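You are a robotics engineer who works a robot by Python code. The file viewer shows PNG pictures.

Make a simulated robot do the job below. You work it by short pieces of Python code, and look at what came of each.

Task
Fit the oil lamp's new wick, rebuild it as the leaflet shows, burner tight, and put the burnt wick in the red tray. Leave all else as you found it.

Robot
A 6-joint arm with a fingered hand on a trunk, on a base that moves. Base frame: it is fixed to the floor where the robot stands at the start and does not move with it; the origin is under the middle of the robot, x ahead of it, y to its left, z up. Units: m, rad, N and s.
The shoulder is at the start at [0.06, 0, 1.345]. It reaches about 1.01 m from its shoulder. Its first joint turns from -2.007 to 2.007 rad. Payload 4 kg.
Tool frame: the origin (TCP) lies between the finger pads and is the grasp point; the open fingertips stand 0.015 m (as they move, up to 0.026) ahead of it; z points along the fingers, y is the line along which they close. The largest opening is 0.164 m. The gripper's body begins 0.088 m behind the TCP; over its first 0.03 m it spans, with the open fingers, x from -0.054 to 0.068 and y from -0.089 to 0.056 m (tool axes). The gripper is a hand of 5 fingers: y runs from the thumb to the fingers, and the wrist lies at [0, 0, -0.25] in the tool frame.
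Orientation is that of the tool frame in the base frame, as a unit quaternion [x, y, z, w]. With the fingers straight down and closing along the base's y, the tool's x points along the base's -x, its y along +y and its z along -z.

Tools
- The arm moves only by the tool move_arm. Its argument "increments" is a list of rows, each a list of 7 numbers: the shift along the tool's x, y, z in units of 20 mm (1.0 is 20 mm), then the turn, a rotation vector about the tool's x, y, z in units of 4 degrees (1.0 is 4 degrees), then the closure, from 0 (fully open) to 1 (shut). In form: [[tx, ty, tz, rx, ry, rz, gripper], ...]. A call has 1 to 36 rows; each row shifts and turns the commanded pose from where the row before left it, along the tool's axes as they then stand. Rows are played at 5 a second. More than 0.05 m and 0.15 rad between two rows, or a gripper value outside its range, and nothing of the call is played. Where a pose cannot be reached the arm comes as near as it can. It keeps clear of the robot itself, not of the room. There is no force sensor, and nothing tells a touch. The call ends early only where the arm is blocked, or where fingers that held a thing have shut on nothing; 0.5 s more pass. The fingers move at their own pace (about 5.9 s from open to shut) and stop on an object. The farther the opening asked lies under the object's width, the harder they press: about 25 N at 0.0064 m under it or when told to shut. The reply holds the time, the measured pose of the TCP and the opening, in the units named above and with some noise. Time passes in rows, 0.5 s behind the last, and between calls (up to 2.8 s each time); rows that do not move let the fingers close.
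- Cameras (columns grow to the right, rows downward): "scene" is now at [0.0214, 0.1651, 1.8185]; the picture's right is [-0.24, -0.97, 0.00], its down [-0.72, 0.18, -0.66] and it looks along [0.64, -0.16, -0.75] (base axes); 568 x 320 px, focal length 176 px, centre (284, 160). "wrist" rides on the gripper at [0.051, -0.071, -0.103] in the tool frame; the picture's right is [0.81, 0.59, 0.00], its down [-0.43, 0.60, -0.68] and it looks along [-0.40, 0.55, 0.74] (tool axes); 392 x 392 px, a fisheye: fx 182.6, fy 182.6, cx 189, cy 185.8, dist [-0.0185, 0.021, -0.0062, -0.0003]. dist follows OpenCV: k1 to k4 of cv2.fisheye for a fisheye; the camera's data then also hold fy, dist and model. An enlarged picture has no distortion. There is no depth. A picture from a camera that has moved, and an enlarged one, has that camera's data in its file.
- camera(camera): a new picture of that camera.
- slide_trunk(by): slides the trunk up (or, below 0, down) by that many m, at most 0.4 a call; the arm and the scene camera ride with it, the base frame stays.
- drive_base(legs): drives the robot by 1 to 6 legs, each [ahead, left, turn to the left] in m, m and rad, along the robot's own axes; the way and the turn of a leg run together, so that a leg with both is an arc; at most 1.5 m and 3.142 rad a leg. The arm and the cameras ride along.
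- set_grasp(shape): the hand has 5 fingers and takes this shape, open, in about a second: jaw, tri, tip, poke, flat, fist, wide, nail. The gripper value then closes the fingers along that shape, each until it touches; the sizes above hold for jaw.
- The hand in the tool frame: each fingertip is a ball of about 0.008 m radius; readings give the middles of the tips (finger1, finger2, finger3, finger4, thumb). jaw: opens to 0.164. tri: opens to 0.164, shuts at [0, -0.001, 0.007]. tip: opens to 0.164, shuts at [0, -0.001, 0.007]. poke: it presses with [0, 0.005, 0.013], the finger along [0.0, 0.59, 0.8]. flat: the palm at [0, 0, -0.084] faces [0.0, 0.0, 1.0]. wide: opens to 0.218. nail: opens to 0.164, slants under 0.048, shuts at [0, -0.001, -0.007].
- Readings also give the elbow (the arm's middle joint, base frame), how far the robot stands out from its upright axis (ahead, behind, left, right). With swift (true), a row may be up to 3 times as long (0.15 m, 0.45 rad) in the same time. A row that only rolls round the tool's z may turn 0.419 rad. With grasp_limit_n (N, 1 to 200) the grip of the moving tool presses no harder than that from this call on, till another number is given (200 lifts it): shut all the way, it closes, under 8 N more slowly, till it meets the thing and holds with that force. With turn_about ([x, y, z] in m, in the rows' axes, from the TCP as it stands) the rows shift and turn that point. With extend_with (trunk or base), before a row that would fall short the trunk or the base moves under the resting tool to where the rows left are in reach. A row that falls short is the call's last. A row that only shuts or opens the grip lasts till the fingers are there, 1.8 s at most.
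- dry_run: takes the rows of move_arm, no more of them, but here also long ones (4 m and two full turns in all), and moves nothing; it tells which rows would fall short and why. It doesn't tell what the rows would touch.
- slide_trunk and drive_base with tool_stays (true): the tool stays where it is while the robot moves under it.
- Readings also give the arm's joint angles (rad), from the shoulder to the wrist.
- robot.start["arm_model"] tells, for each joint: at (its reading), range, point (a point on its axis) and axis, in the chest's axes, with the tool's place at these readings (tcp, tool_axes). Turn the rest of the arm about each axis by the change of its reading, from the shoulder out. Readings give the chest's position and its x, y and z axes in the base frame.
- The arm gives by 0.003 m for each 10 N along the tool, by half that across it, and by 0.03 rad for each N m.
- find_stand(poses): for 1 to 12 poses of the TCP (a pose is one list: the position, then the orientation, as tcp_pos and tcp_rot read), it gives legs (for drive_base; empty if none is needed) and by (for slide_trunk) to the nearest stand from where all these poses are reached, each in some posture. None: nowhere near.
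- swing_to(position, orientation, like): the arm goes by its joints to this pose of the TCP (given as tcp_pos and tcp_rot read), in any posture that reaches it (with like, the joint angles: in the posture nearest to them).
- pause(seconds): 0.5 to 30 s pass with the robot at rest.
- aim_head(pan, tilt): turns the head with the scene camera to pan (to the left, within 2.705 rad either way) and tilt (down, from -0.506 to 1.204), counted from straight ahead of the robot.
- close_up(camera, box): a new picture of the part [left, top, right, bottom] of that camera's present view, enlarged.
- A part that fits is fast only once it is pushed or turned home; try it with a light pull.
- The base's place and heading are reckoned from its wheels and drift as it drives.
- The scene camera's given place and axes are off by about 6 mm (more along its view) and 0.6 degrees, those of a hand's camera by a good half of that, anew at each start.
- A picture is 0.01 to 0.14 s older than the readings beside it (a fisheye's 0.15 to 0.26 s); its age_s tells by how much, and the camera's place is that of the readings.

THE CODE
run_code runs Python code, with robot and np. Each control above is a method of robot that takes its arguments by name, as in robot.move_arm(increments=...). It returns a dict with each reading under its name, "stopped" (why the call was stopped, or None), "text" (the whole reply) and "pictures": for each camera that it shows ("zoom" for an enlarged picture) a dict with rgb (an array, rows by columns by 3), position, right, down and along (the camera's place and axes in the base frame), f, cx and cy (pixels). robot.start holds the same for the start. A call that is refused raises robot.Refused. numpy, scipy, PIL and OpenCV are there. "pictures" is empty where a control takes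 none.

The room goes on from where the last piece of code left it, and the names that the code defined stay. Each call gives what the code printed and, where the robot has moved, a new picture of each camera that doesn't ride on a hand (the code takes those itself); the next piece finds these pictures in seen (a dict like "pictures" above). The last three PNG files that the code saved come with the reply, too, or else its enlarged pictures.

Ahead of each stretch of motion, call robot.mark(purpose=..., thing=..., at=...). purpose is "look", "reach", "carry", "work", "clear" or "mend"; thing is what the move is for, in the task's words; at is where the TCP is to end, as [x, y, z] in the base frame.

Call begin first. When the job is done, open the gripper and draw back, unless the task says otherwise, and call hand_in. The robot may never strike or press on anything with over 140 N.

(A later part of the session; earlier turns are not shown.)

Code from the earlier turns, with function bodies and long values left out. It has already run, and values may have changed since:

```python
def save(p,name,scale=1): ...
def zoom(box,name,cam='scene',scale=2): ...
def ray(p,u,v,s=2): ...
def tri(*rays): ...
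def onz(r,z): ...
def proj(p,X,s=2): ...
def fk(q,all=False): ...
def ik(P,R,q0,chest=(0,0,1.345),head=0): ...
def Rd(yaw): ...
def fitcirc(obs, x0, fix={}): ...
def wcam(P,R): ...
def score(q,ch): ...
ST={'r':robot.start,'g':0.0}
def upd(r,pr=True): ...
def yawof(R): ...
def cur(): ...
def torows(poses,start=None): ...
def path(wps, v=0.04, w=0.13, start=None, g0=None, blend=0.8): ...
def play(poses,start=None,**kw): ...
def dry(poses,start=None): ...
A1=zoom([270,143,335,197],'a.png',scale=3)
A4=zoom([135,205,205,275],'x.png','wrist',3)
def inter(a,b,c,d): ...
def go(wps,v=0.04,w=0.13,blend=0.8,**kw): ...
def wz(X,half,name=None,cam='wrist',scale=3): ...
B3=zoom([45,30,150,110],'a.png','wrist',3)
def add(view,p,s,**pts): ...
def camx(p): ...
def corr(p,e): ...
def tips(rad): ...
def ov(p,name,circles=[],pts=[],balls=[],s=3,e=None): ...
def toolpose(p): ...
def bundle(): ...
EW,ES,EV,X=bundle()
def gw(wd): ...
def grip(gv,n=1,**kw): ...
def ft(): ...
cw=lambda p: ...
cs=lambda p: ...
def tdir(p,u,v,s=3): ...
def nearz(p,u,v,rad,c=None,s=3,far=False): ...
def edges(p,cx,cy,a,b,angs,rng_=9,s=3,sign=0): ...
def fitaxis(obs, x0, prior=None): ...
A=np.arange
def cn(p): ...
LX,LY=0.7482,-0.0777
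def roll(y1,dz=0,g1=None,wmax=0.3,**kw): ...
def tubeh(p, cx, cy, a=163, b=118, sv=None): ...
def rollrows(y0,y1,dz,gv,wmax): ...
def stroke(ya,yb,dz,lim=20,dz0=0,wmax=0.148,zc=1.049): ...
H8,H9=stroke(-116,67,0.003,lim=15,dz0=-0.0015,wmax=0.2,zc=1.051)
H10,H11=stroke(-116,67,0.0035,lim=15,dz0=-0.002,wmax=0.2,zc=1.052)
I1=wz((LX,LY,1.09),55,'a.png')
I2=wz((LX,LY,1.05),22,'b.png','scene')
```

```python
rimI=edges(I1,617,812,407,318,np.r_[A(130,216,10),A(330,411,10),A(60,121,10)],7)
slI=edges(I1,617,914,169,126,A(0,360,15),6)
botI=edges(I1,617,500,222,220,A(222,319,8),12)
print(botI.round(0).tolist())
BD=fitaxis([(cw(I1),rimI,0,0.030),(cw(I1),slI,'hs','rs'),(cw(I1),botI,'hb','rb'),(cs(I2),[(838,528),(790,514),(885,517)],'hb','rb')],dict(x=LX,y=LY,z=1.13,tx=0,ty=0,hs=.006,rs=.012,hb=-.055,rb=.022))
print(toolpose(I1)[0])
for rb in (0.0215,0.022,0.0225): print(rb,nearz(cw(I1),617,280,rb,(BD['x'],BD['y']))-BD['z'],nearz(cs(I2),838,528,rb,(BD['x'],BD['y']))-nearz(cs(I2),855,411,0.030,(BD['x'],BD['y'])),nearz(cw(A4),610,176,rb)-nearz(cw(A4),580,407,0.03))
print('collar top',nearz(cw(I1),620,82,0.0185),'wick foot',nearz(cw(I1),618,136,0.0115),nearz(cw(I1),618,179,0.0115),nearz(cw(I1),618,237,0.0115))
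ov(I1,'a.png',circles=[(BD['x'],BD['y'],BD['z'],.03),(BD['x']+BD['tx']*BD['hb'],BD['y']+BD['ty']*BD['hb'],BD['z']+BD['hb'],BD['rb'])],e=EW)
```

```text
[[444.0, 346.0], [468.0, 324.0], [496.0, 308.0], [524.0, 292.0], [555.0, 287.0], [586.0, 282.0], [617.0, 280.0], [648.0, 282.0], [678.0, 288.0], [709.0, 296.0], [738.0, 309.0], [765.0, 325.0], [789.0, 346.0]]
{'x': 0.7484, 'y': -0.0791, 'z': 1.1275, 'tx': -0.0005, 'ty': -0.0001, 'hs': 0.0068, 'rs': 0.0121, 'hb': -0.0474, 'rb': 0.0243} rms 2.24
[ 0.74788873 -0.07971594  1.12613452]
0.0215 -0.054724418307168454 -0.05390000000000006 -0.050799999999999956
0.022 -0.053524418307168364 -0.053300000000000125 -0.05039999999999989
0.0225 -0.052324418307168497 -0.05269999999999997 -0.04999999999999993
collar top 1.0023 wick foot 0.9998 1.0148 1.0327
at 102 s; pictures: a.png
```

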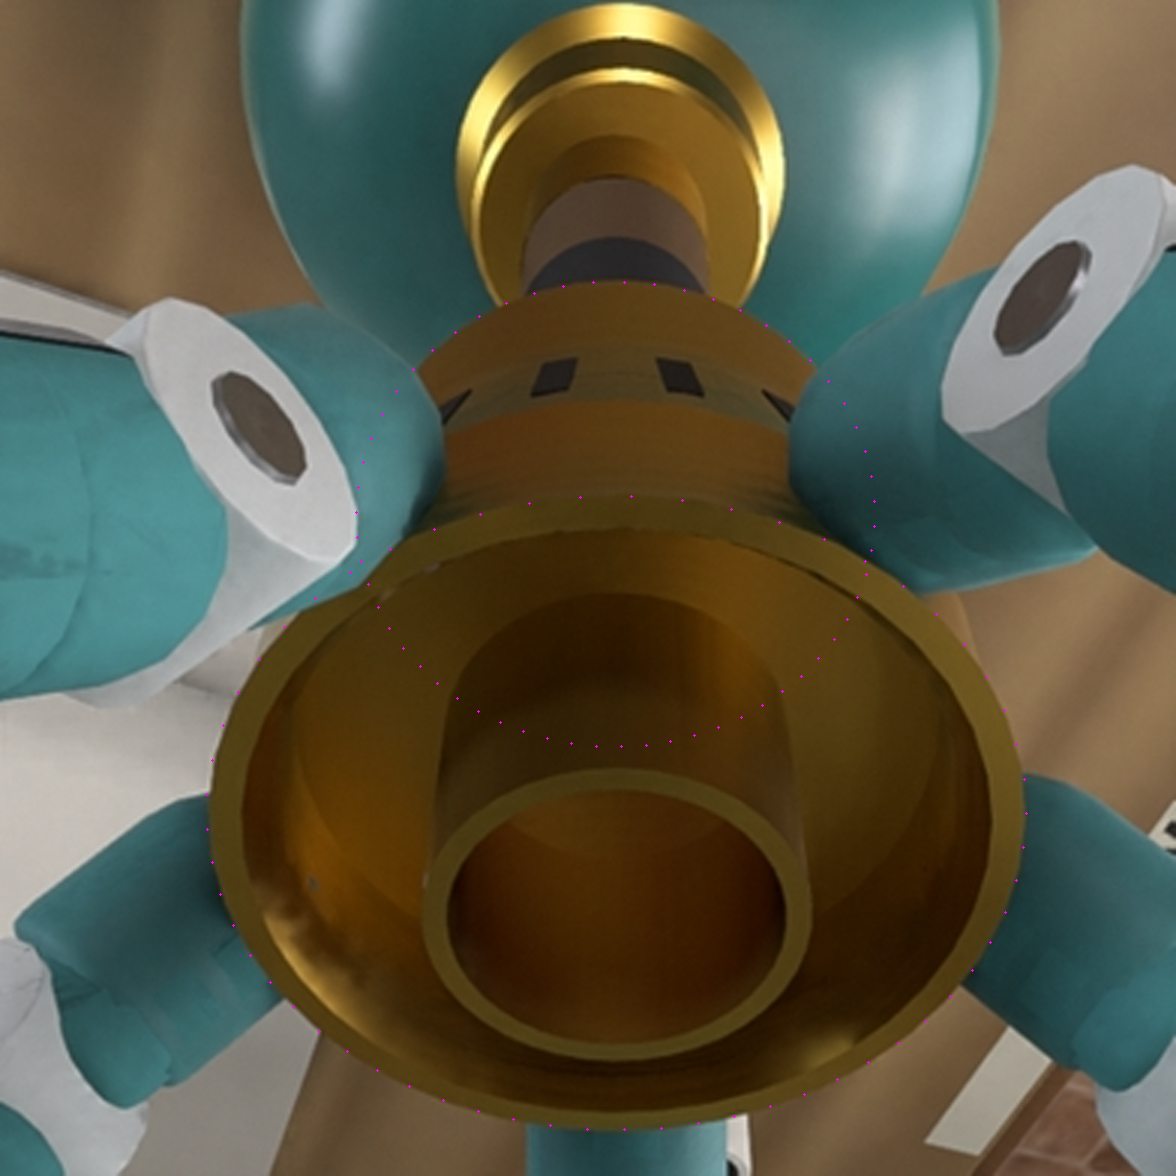

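```python
BU=np.array([0.598,-0.075])
robot.mark(purpose='carry',thing='burner',at=[0.598,-0.075,0.940])
go([((0.65,-0.076,1.125),Rd(35),None),((*BU,1.04),Rd(0),None),((*BU,0.955),None,None,0.028),((*BU,0.940),None,None,0.005)],v=0.035);ft()
J1=wz((*BU,0.92),60,'a.png');J2=wz((0.65,-0.075,0.94),30,'b.png','scene');print(toolpose(J1)[0])
```

```text
t 106.0 stopped None tcp [0.5988, -0.0765, 0.9395] w 0.0533 q [0.244, 0.764, 0.0, 2.129, 0.01, 0.25, -1.831]
 z [-0.002  0.002 -1.   ] yaw 0.3
 err mm [ 0.8 -1.5 -0.5] deg [0.11 0.11 0.34]
 tips r [33.9 32.7 33.8 34.7 35.2] z [6.8 6.1 6.3 6.2 5.4] centre tool mm [-0.5 -1.  34.1] base [ 0.5 -1.   0. ]
[ 0.59842216 -0.07594247  0.94031845]
at 106 s; pictures: scene, a.png, b.png
```

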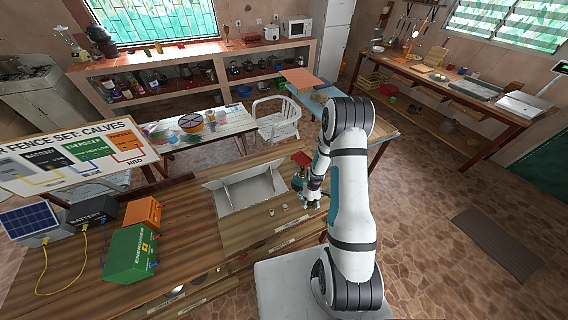

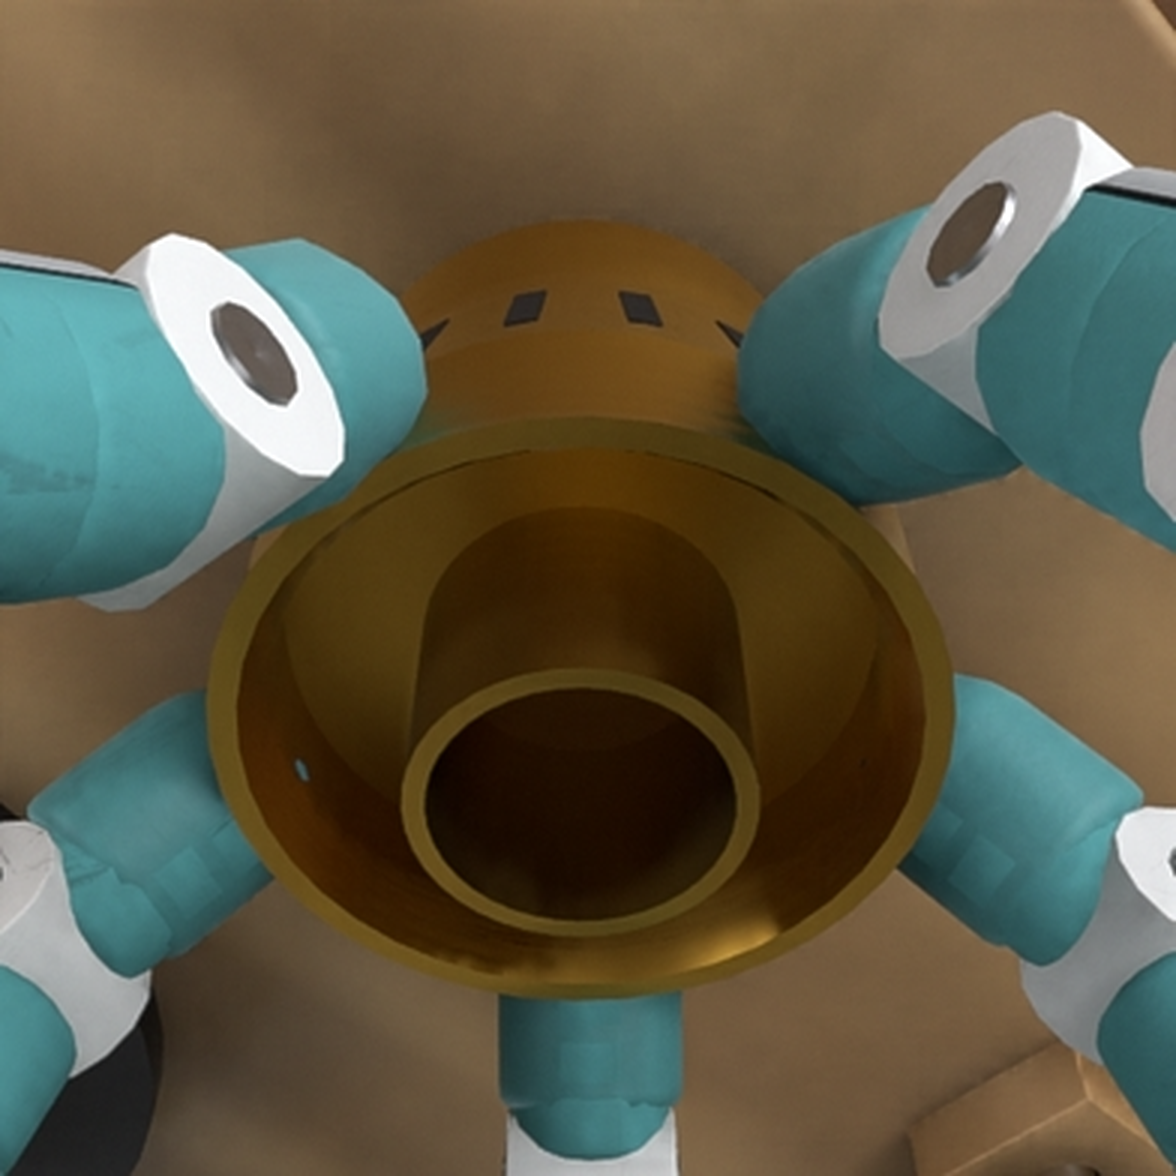

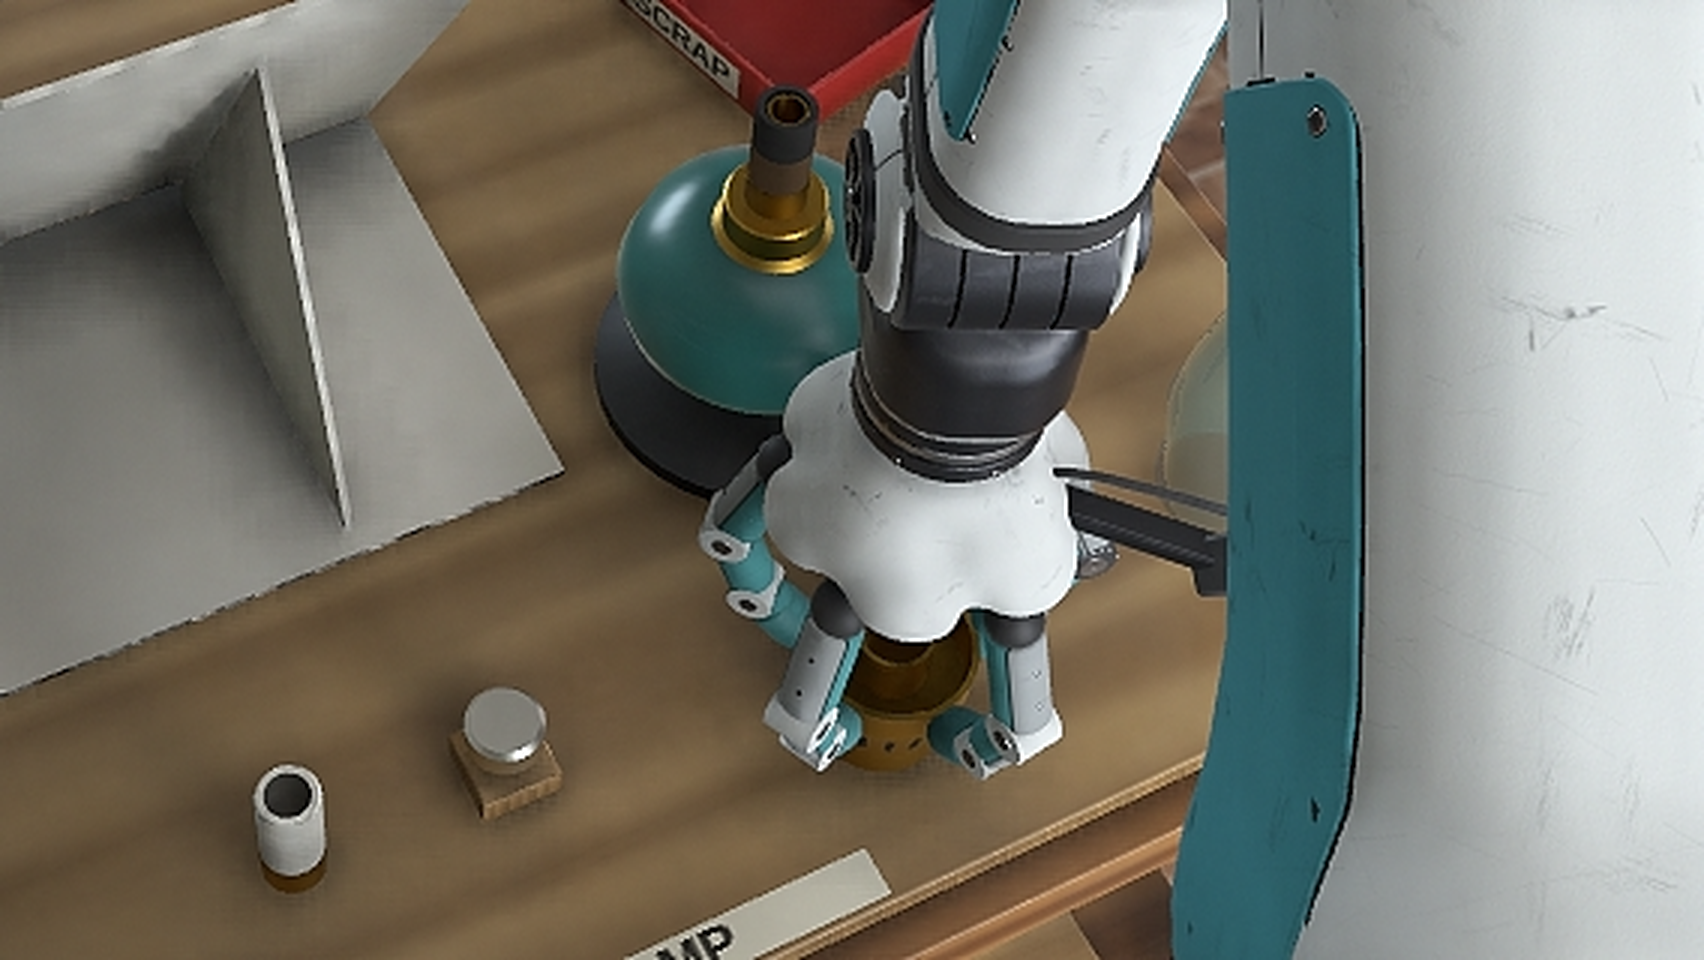

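```python
robot.mark(purpose='clear',thing='burner',at=[0.598,-0.075,0.99])
grip(gw(0.074))
J3=wz((*BU,0.93),60,'a.png')
LX,LY=0.7482,-0.0783
robot.mark(purpose='reach',thing='burnt wick',at=[LX,LY,1.046])
go([((*BU,0.985),None,None,0.02),((0.62,-0.076,1.06),None,gw(0.06)),((0.69,LY,1.088),None,gw(0.048)),((LX,LY,1.087),None,gw(0.040)),((LX,LY,1.046),None,None,0.014)],v=0.035);ft()
K1=wz((LX,LY,1.035),50,'b.png');K2=wz((0.68,LY,1.0),35,'c.png','scene');print(toolpose(K1)[0])
```

```text
t 107.4 stopped None tcp [0.5968, -0.0769, 0.939] w 0.0736 q [0.244, 0.766, 0.0, 2.133, 0.007, 0.246, -1.82]
 z [-0.004  0.    -1.   ] yaw -0.2
 tips r [45.5 45.3 44.2 44.3 45. ] z [6.8 6.9 5.9 7.2 6.7] centre tool mm [ 0.7 -0.2 44.8] base [-0.7 -0.2  0. ]
t 110.6 stopped None tcp [0.7508, -0.0791, 1.0453] w 0.0403 q [0.182, 0.735, 0.0, 1.703, 0.003, 0.707, -1.752]
 z [-0.006  0.    -1.   ] yaw -0.2
 err mm [ 2.6 -0.8 -0.7] deg [ 0.    0.34 -0.23]
 tips r [27.5 26.6 27.1 28.9 27.8] z [7.5 6.5 7.2 6.9 5.9] centre tool mm [-0.7 -0.7 27.6] base [ 0.7 -0.7  0. ]
[ 0.75035385 -0.07906783  1.04669933]
at 111 s; pictures: scene, a.png, b.png, c.png
```

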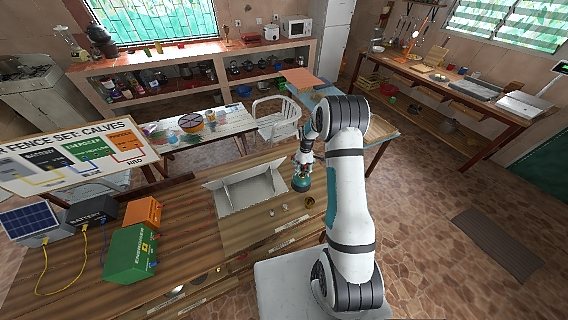

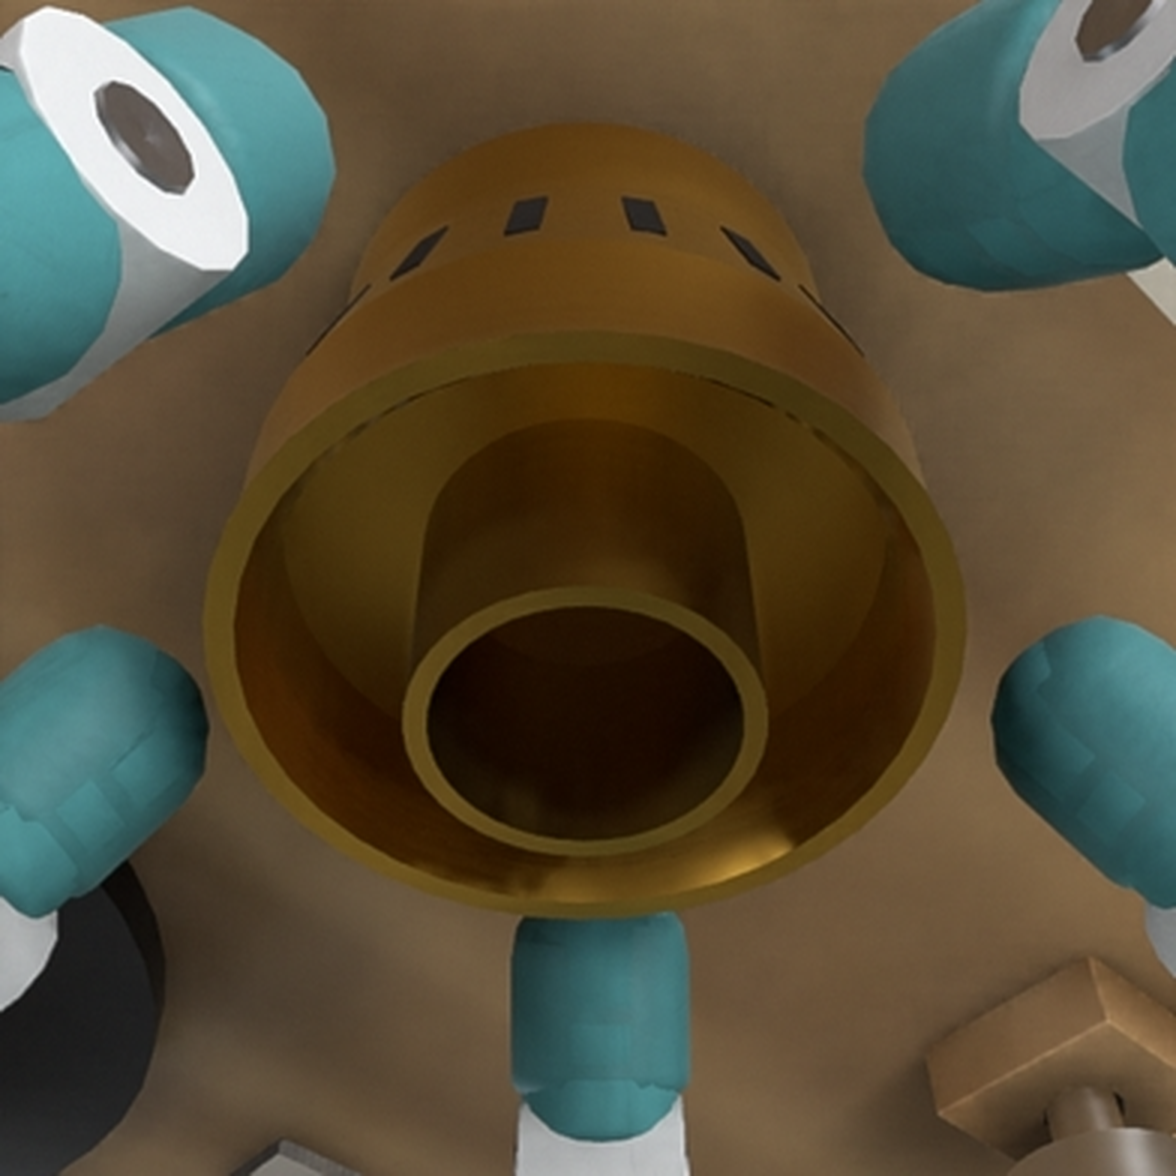

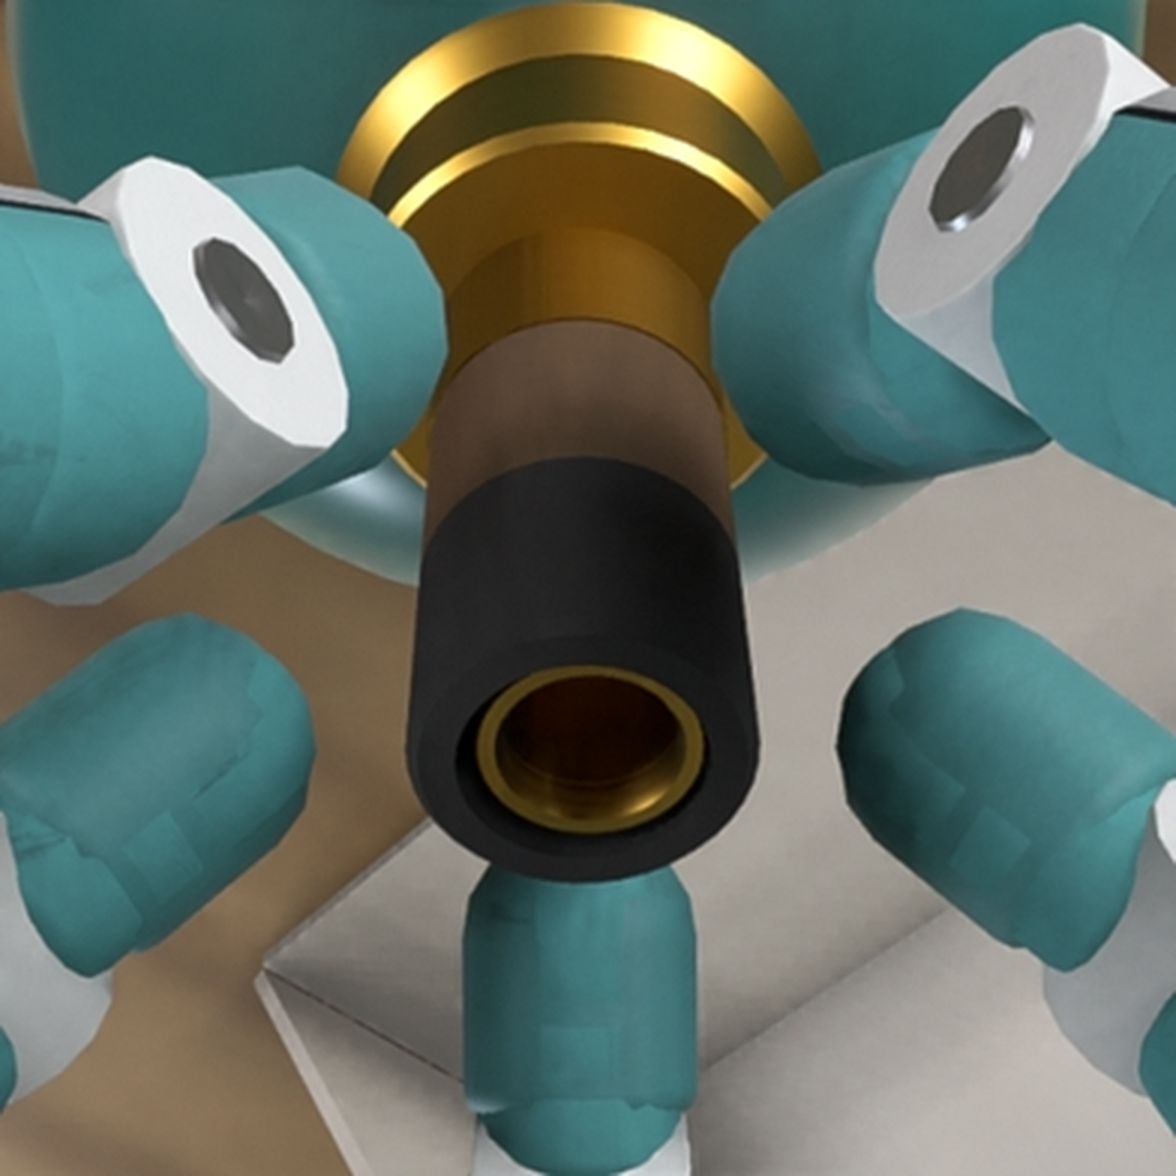

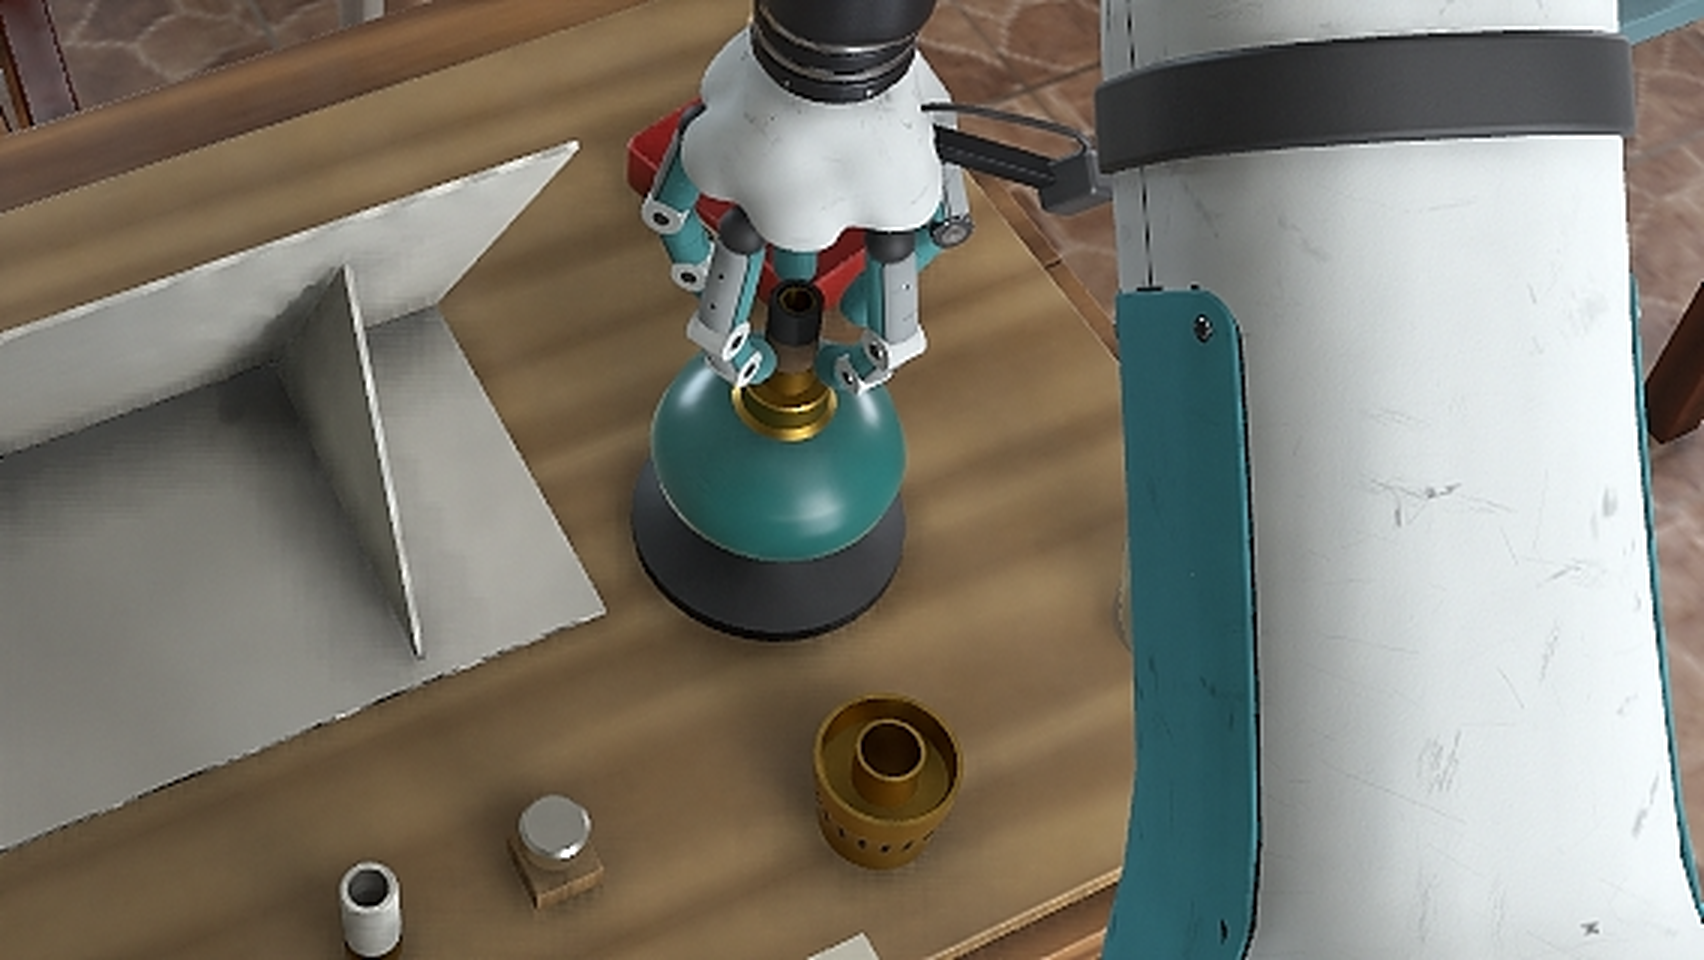

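```python
tubeK=edges(K1,591,749,114,83,A(0,360,15),5,sign=-1)
fl=edges(K1,580,235,252,233,A(205,336,10),10);ct=edges(K1,578,335,205,193,A(215,326,10),8)
wb=edges(K1,578,345,140,119,A(225,316,10),10);wm=edges(K1,577,443,147,124,A(205,336,10),8);wk=edges(K1,579,585,160,129,A(205,336,10),8)
print(ST['cmd'][0])
TK=fitaxis([(cn(K1),tubeK,0,0.0071),(cn(K1),ct,'hc','rc'),(cn(K1),fl,'hf','rf')],dict(x=LX,y=LY,z=1.052,tx=0,ty=0,hc=-.051,rc=.018,hf=-.066,rf=.022),dict(tx=(-0.005,0.002),ty=(0,0.002)))
WK=fitaxis([(cn(K1),wb,0,'r'),(cn(K1),wm,'h1','r'),(cn(K1),wk,'h2','r')],dict(x=LX,y=LY,z=1.001,tx=0,ty=0,r=.0115,h1=.014,h2=.032),dict(tx=(0,0.01),ty=(0,0.01),z=(TK['z']+TK['hc'],0.0002)))
rimJ=edges(J3,585,625,382,295,np.r_[A(130,216,10),A(330,411,10),A(60,121,10)],7)
BJ=fitaxis([(cn(J3),rimJ,0,0.030)],dict(x=BU[0],y=BU[1],z=.942,tx=0,ty=0),dict(tx=(-0.004,0.002),ty=(0,0.002)))
if abs(TK['x']-LX)<0.003 and abs(TK['y']-LY)<0.003:
    go([((TK['x'],TK['y'],1.046),None,gw(0.035))],blend=0)
    grip(1,grasp_limit_n=8)
    K3=wz((LX,LY,1.035),50,'a.png')
    robot.mark(purpose='carry',thing='burnt wick',at=[0.908,-0.141,0.943])
    P=ST['cmd'][0]
    go([((P[0],P[1],1.06),None,None,0.007),((P[0],P[1],1.115),None,None,0.012)]);ft()
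    K4=wz((LX,LY,1.075),45,'b.png');K5=wz((LX,LY,1.06),22,'c.png','scene');print(toolpose(K4)[0])
```

```text
[ 0.7482 -0.0783  1.046 ]
{'x': 0.7478, 'y': -0.0779, 'z': 1.0509, 'tx': -0.0043, 'ty': 0.001, 'hc': -0.0506, 'rc': 0.0176, 'hf': -0.0665, 'rf': 0.0222} rms 0.8
{'x': 0.7488, 'y': -0.0777, 'z': 1.0003, 'tx': -0.0033, 'ty': 0.0038, 'r': 0.0113, 'h1': 0.0148, 'h2': 0.0329} rms 1.11
{'x': 0.5997, 'y': -0.075, 'z': 0.9417, 'tx': -0.0032, 'ty': 0.0002} rms 0.29
t 111.7 stopped None tcp [0.749, -0.0783, 1.0468] w 0.0322 q [0.182, 0.737, 0.0, 1.703, 0.003, 0.703, -1.752]
 z [-0.004  0.    -1.   ] yaw -0.2
 err mm [ 1.2 -0.4  0.8] deg [ 0.    0.23 -0.23]
t 113.2 stopped None tcp [0.7488, -0.0785, 1.0467] w 0.0151 q [0.182, 0.737, 0.0, 1.703, 0.002, 0.703, -1.752]
 z [-0.004  0.    -1.   ] yaw -0.2
 tips r [17.  18.2 17.5 15.3 14.5] z [6.5 6.5 7.4 6.2 6.7] centre tool mm [ 0.8  1.7 16.5] base [-0.8  1.7  0. ]
t 115.6 stopped None tcp [0.7494, -0.0785, 1.1143] w 0.0145 q [0.182, 0.607, 0.0, 1.714, 0.002, 0.824, -1.752]
 z [-0.004  0.    -1.   ] yaw -0.2
 err mm [ 1.6 -0.6 -0.7] deg [ 0.    0.23 -0.23]
 tips r [17.  17.2 16.5 15.7 14.5] z [6.5 6.4 6.7 6.6 6.7] centre tool mm [ 0.7  1.1 16.2] base [-0.7  1.1  0. ]
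[ 0.74978139 -0.07974499  1.11432879]
at 116 s; pictures: scene, a.png, b.png, c.png
```

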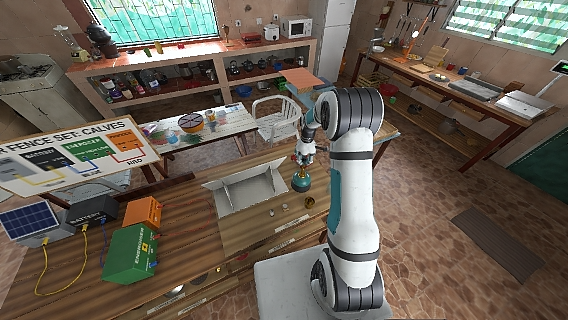

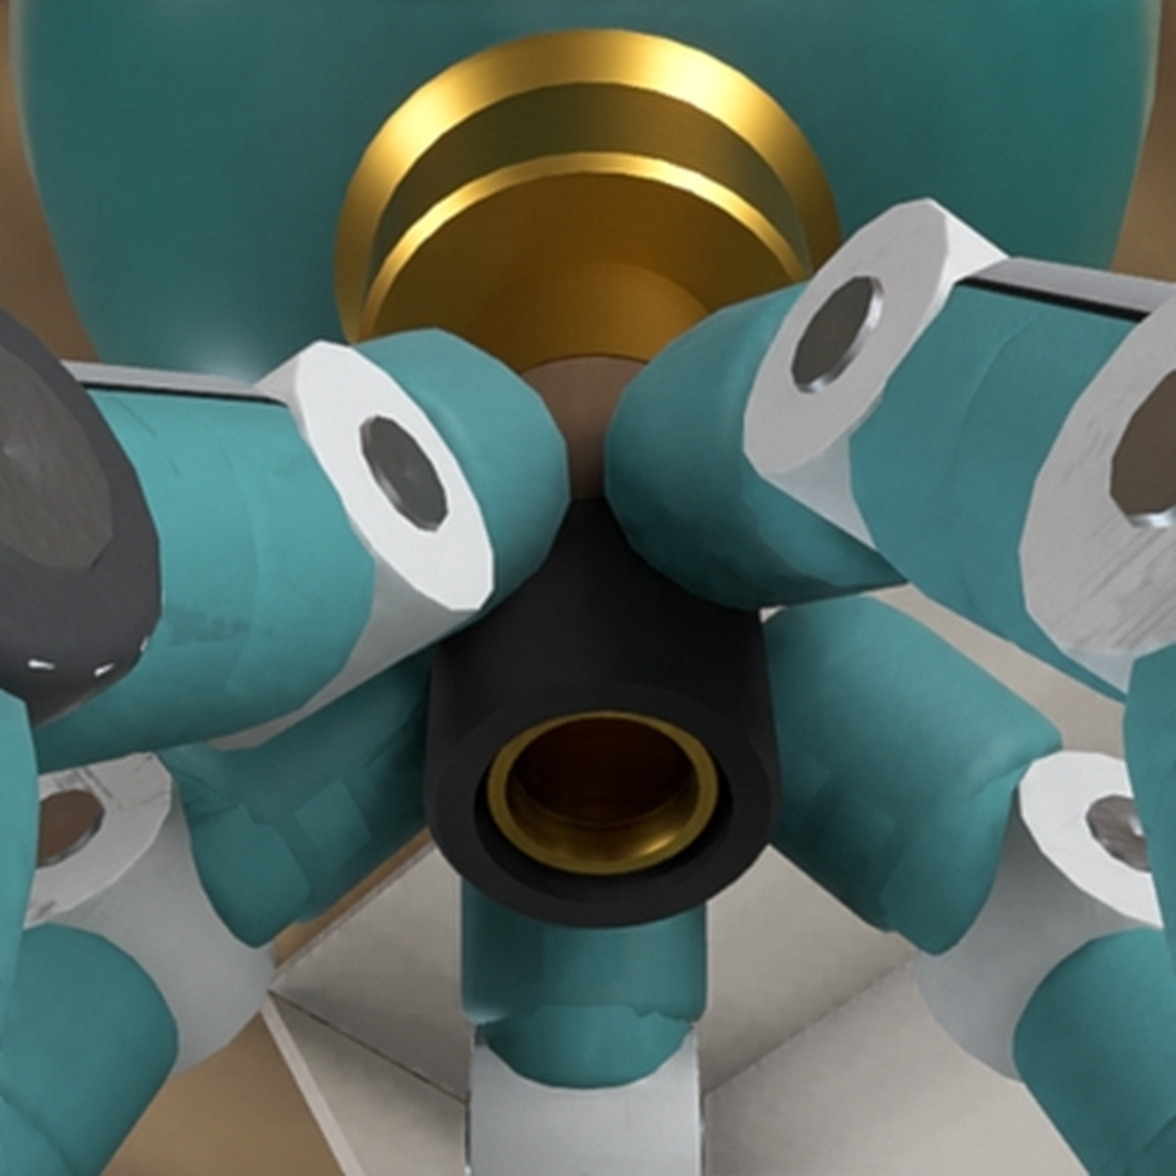

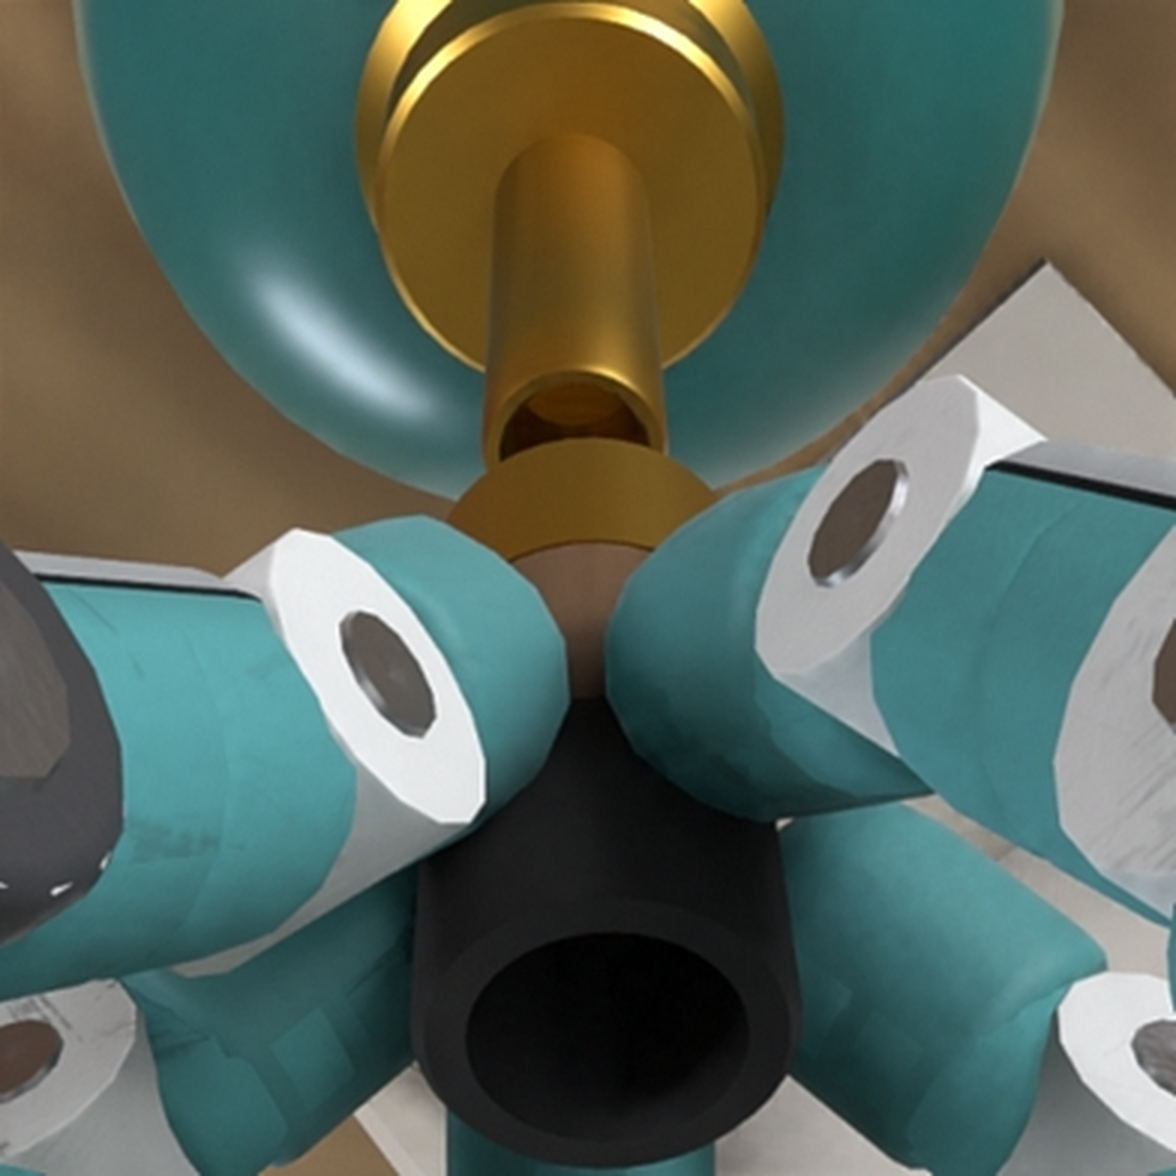

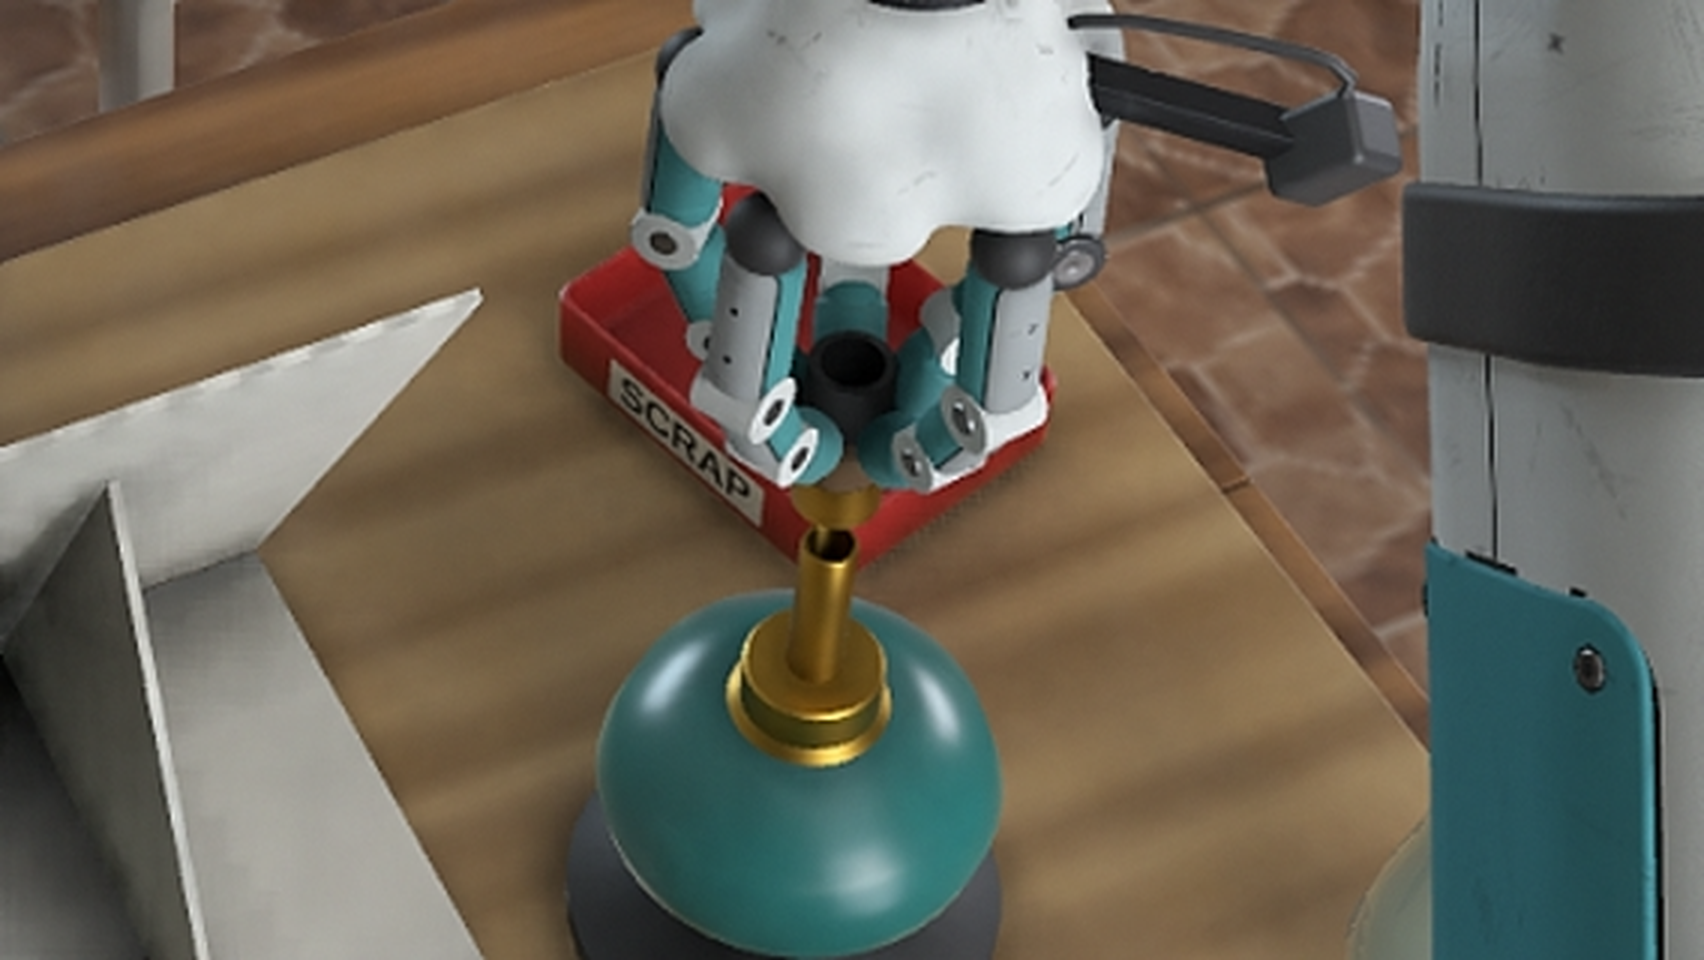

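```python
print('floor',tri(ray(cs(A1),810,186,3),ray(cw(B3),846,818,3)),tri(ray(cs(A1),682,273,3),ray(cw(B3),975,948,3)))
TR=np.array([0.910,-0.141])
wps=[((0.85,-0.128,1.112),None,None),((*TR,1.03),None,None),((*TR,0.957),None,None,0.025),((*TR,0.9425),None,None,0.005)]
ps=path(wps,v=0.032,start=ST['cmd']);t=robot.dry_run(increments=torows(ps,ST['cmd']))['text'];print(t)
if 'every row is in reach' in t:
    go(wps,v=0.032);ft()
    M1=wz((*TR,0.92),90,'a.png');M2=wz((*TR,0.94),22,'b.png','scene');print(toolpose(M1)[0],ST['r']['chest position'])
```

```text
floor (array([ 1.0009, -0.1544,  0.8967]), [0.0004, 0.0004]) (array([ 0.9556, -0.0876,  0.9087]), [0.0009, 0.0009])
every row is in reach
fingertips at the last pose, as now bent (base frame): [[0.894, -0.147, 0.935], [0.9, -0.128, 0.935], [0.92, -0.129, 0.935], [0.925, -0.147, 0.935], [0.91, -0.157, 0.935]]
t 119.0 stopped None tcp [0.9111, -0.1429, 0.9405] w 0.0146 q [0.227, 1.428, 0.0, 0.654, 0.002, 1.056, -1.798]
 z [ 0.  0. -1.] yaw -0.1
 err mm [ 1.1 -1.9 -2. ] deg [ 0.    0.   -0.11]
 tips r [17.  17.2 16.5 15.7 14.5] z [6.5 6.4 6.7 6.6 6.7] centre tool mm [ 0.7  1.1 16.2] base [-0.7  1.1  0. ]
[ 0.9116404  -0.14196963  0.94112303] [0.1447, 0.0209, 1.3445]
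at 119 s; pictures: scene, a.png, b.png
```

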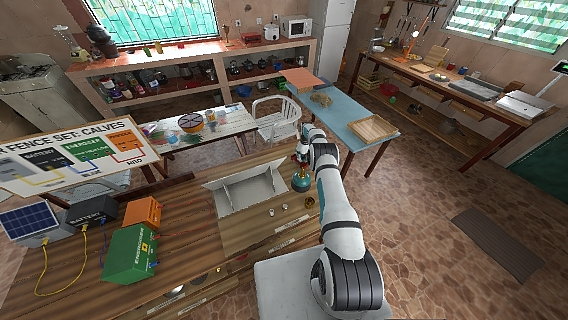

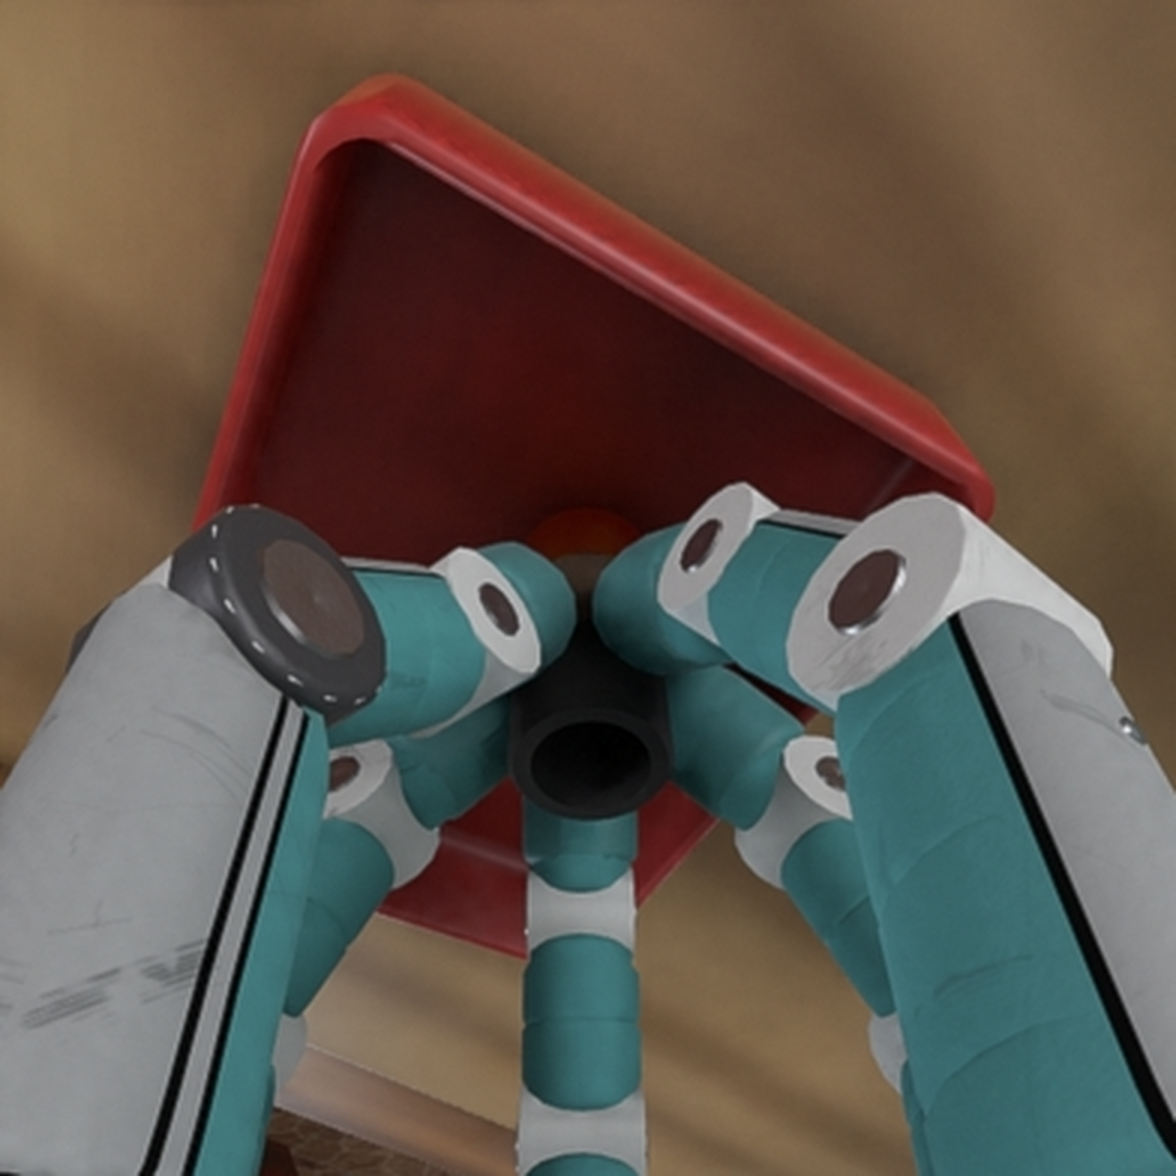

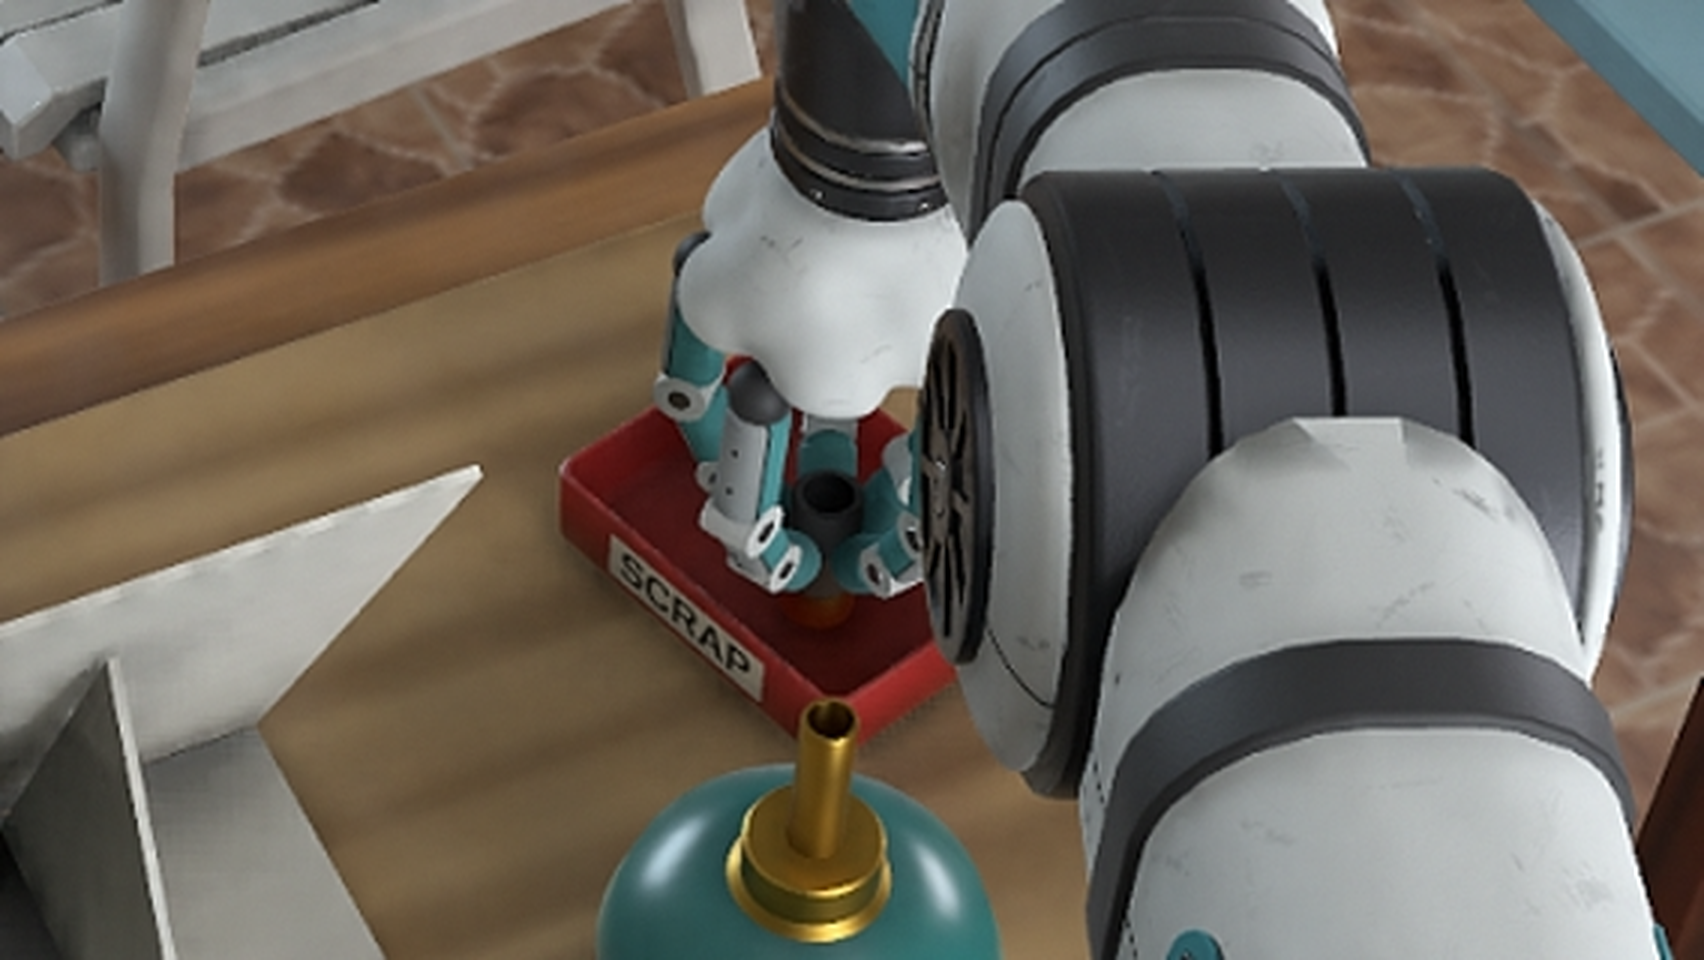

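```python
robot.mark(purpose='clear',thing='burnt wick',at=[0.91,-0.141,1.0])
grip(gw(0.040))
M3=wz((*TR,0.92),70,'a.png',scale=2)
NW=np.array([0.5937,0.1362])
robot.mark(purpose='reach',thing='new wick',at=[0.594,0.136,0.938])
go([((*TR,0.985),None,None,0.02),((0.895,-0.139,1.06),None,None),((0.84,-0.13,1.115),None,None),((0.71,-0.10,1.115),None,None),((0.61,0.01,1.07),None,None),((*NW,1.0),None,None),((*NW,0.9385),None,None,0.017)],v=0.04);ft()
N1=wz((*NW,0.925),45,'b.png');N2=wz((0.75,-0.03,0.95),45,'c.png','scene');print(toolpose(N1)[0])
```

```text
t 120.4 stopped None tcp [0.9111, -0.143, 0.9406] w 0.0405 q [0.227, 1.428, 0.0, 0.654, 0.002, 1.056, -1.798]
 z [ 0.  0. -1.] yaw -0.1
 tips r [28.4 29.4 27.5 27.2 27.5] z [5.7 6.3 7.5 6.1 5.9] centre tool mm [ 0.9  0.5 28. ] base [-0.9  0.5  0. ]
t 125.5 stopped None tcp [0.5925, 0.1369, 0.9399] w 0.0405 q [-0.284, 0.763, 0.0, 2.136, 0.002, 0.239, -1.286]
 z [ 0.  0. -1.] yaw -0.1
 err mm [-1.2  0.7  1.4] deg [ 0.    0.   -0.11]
 tips r [28.4 28.6 28.6 27.6 27.5] z [5.7 5.4 7.4 6.8 5.9] centre tool mm [ 0.3  0.6 28.1] base [-0.3  0.6  0. ]
[0.59308829 0.13641389 0.94003509]
at 126 s; pictures: scene, a.png, b.png, c.png
```

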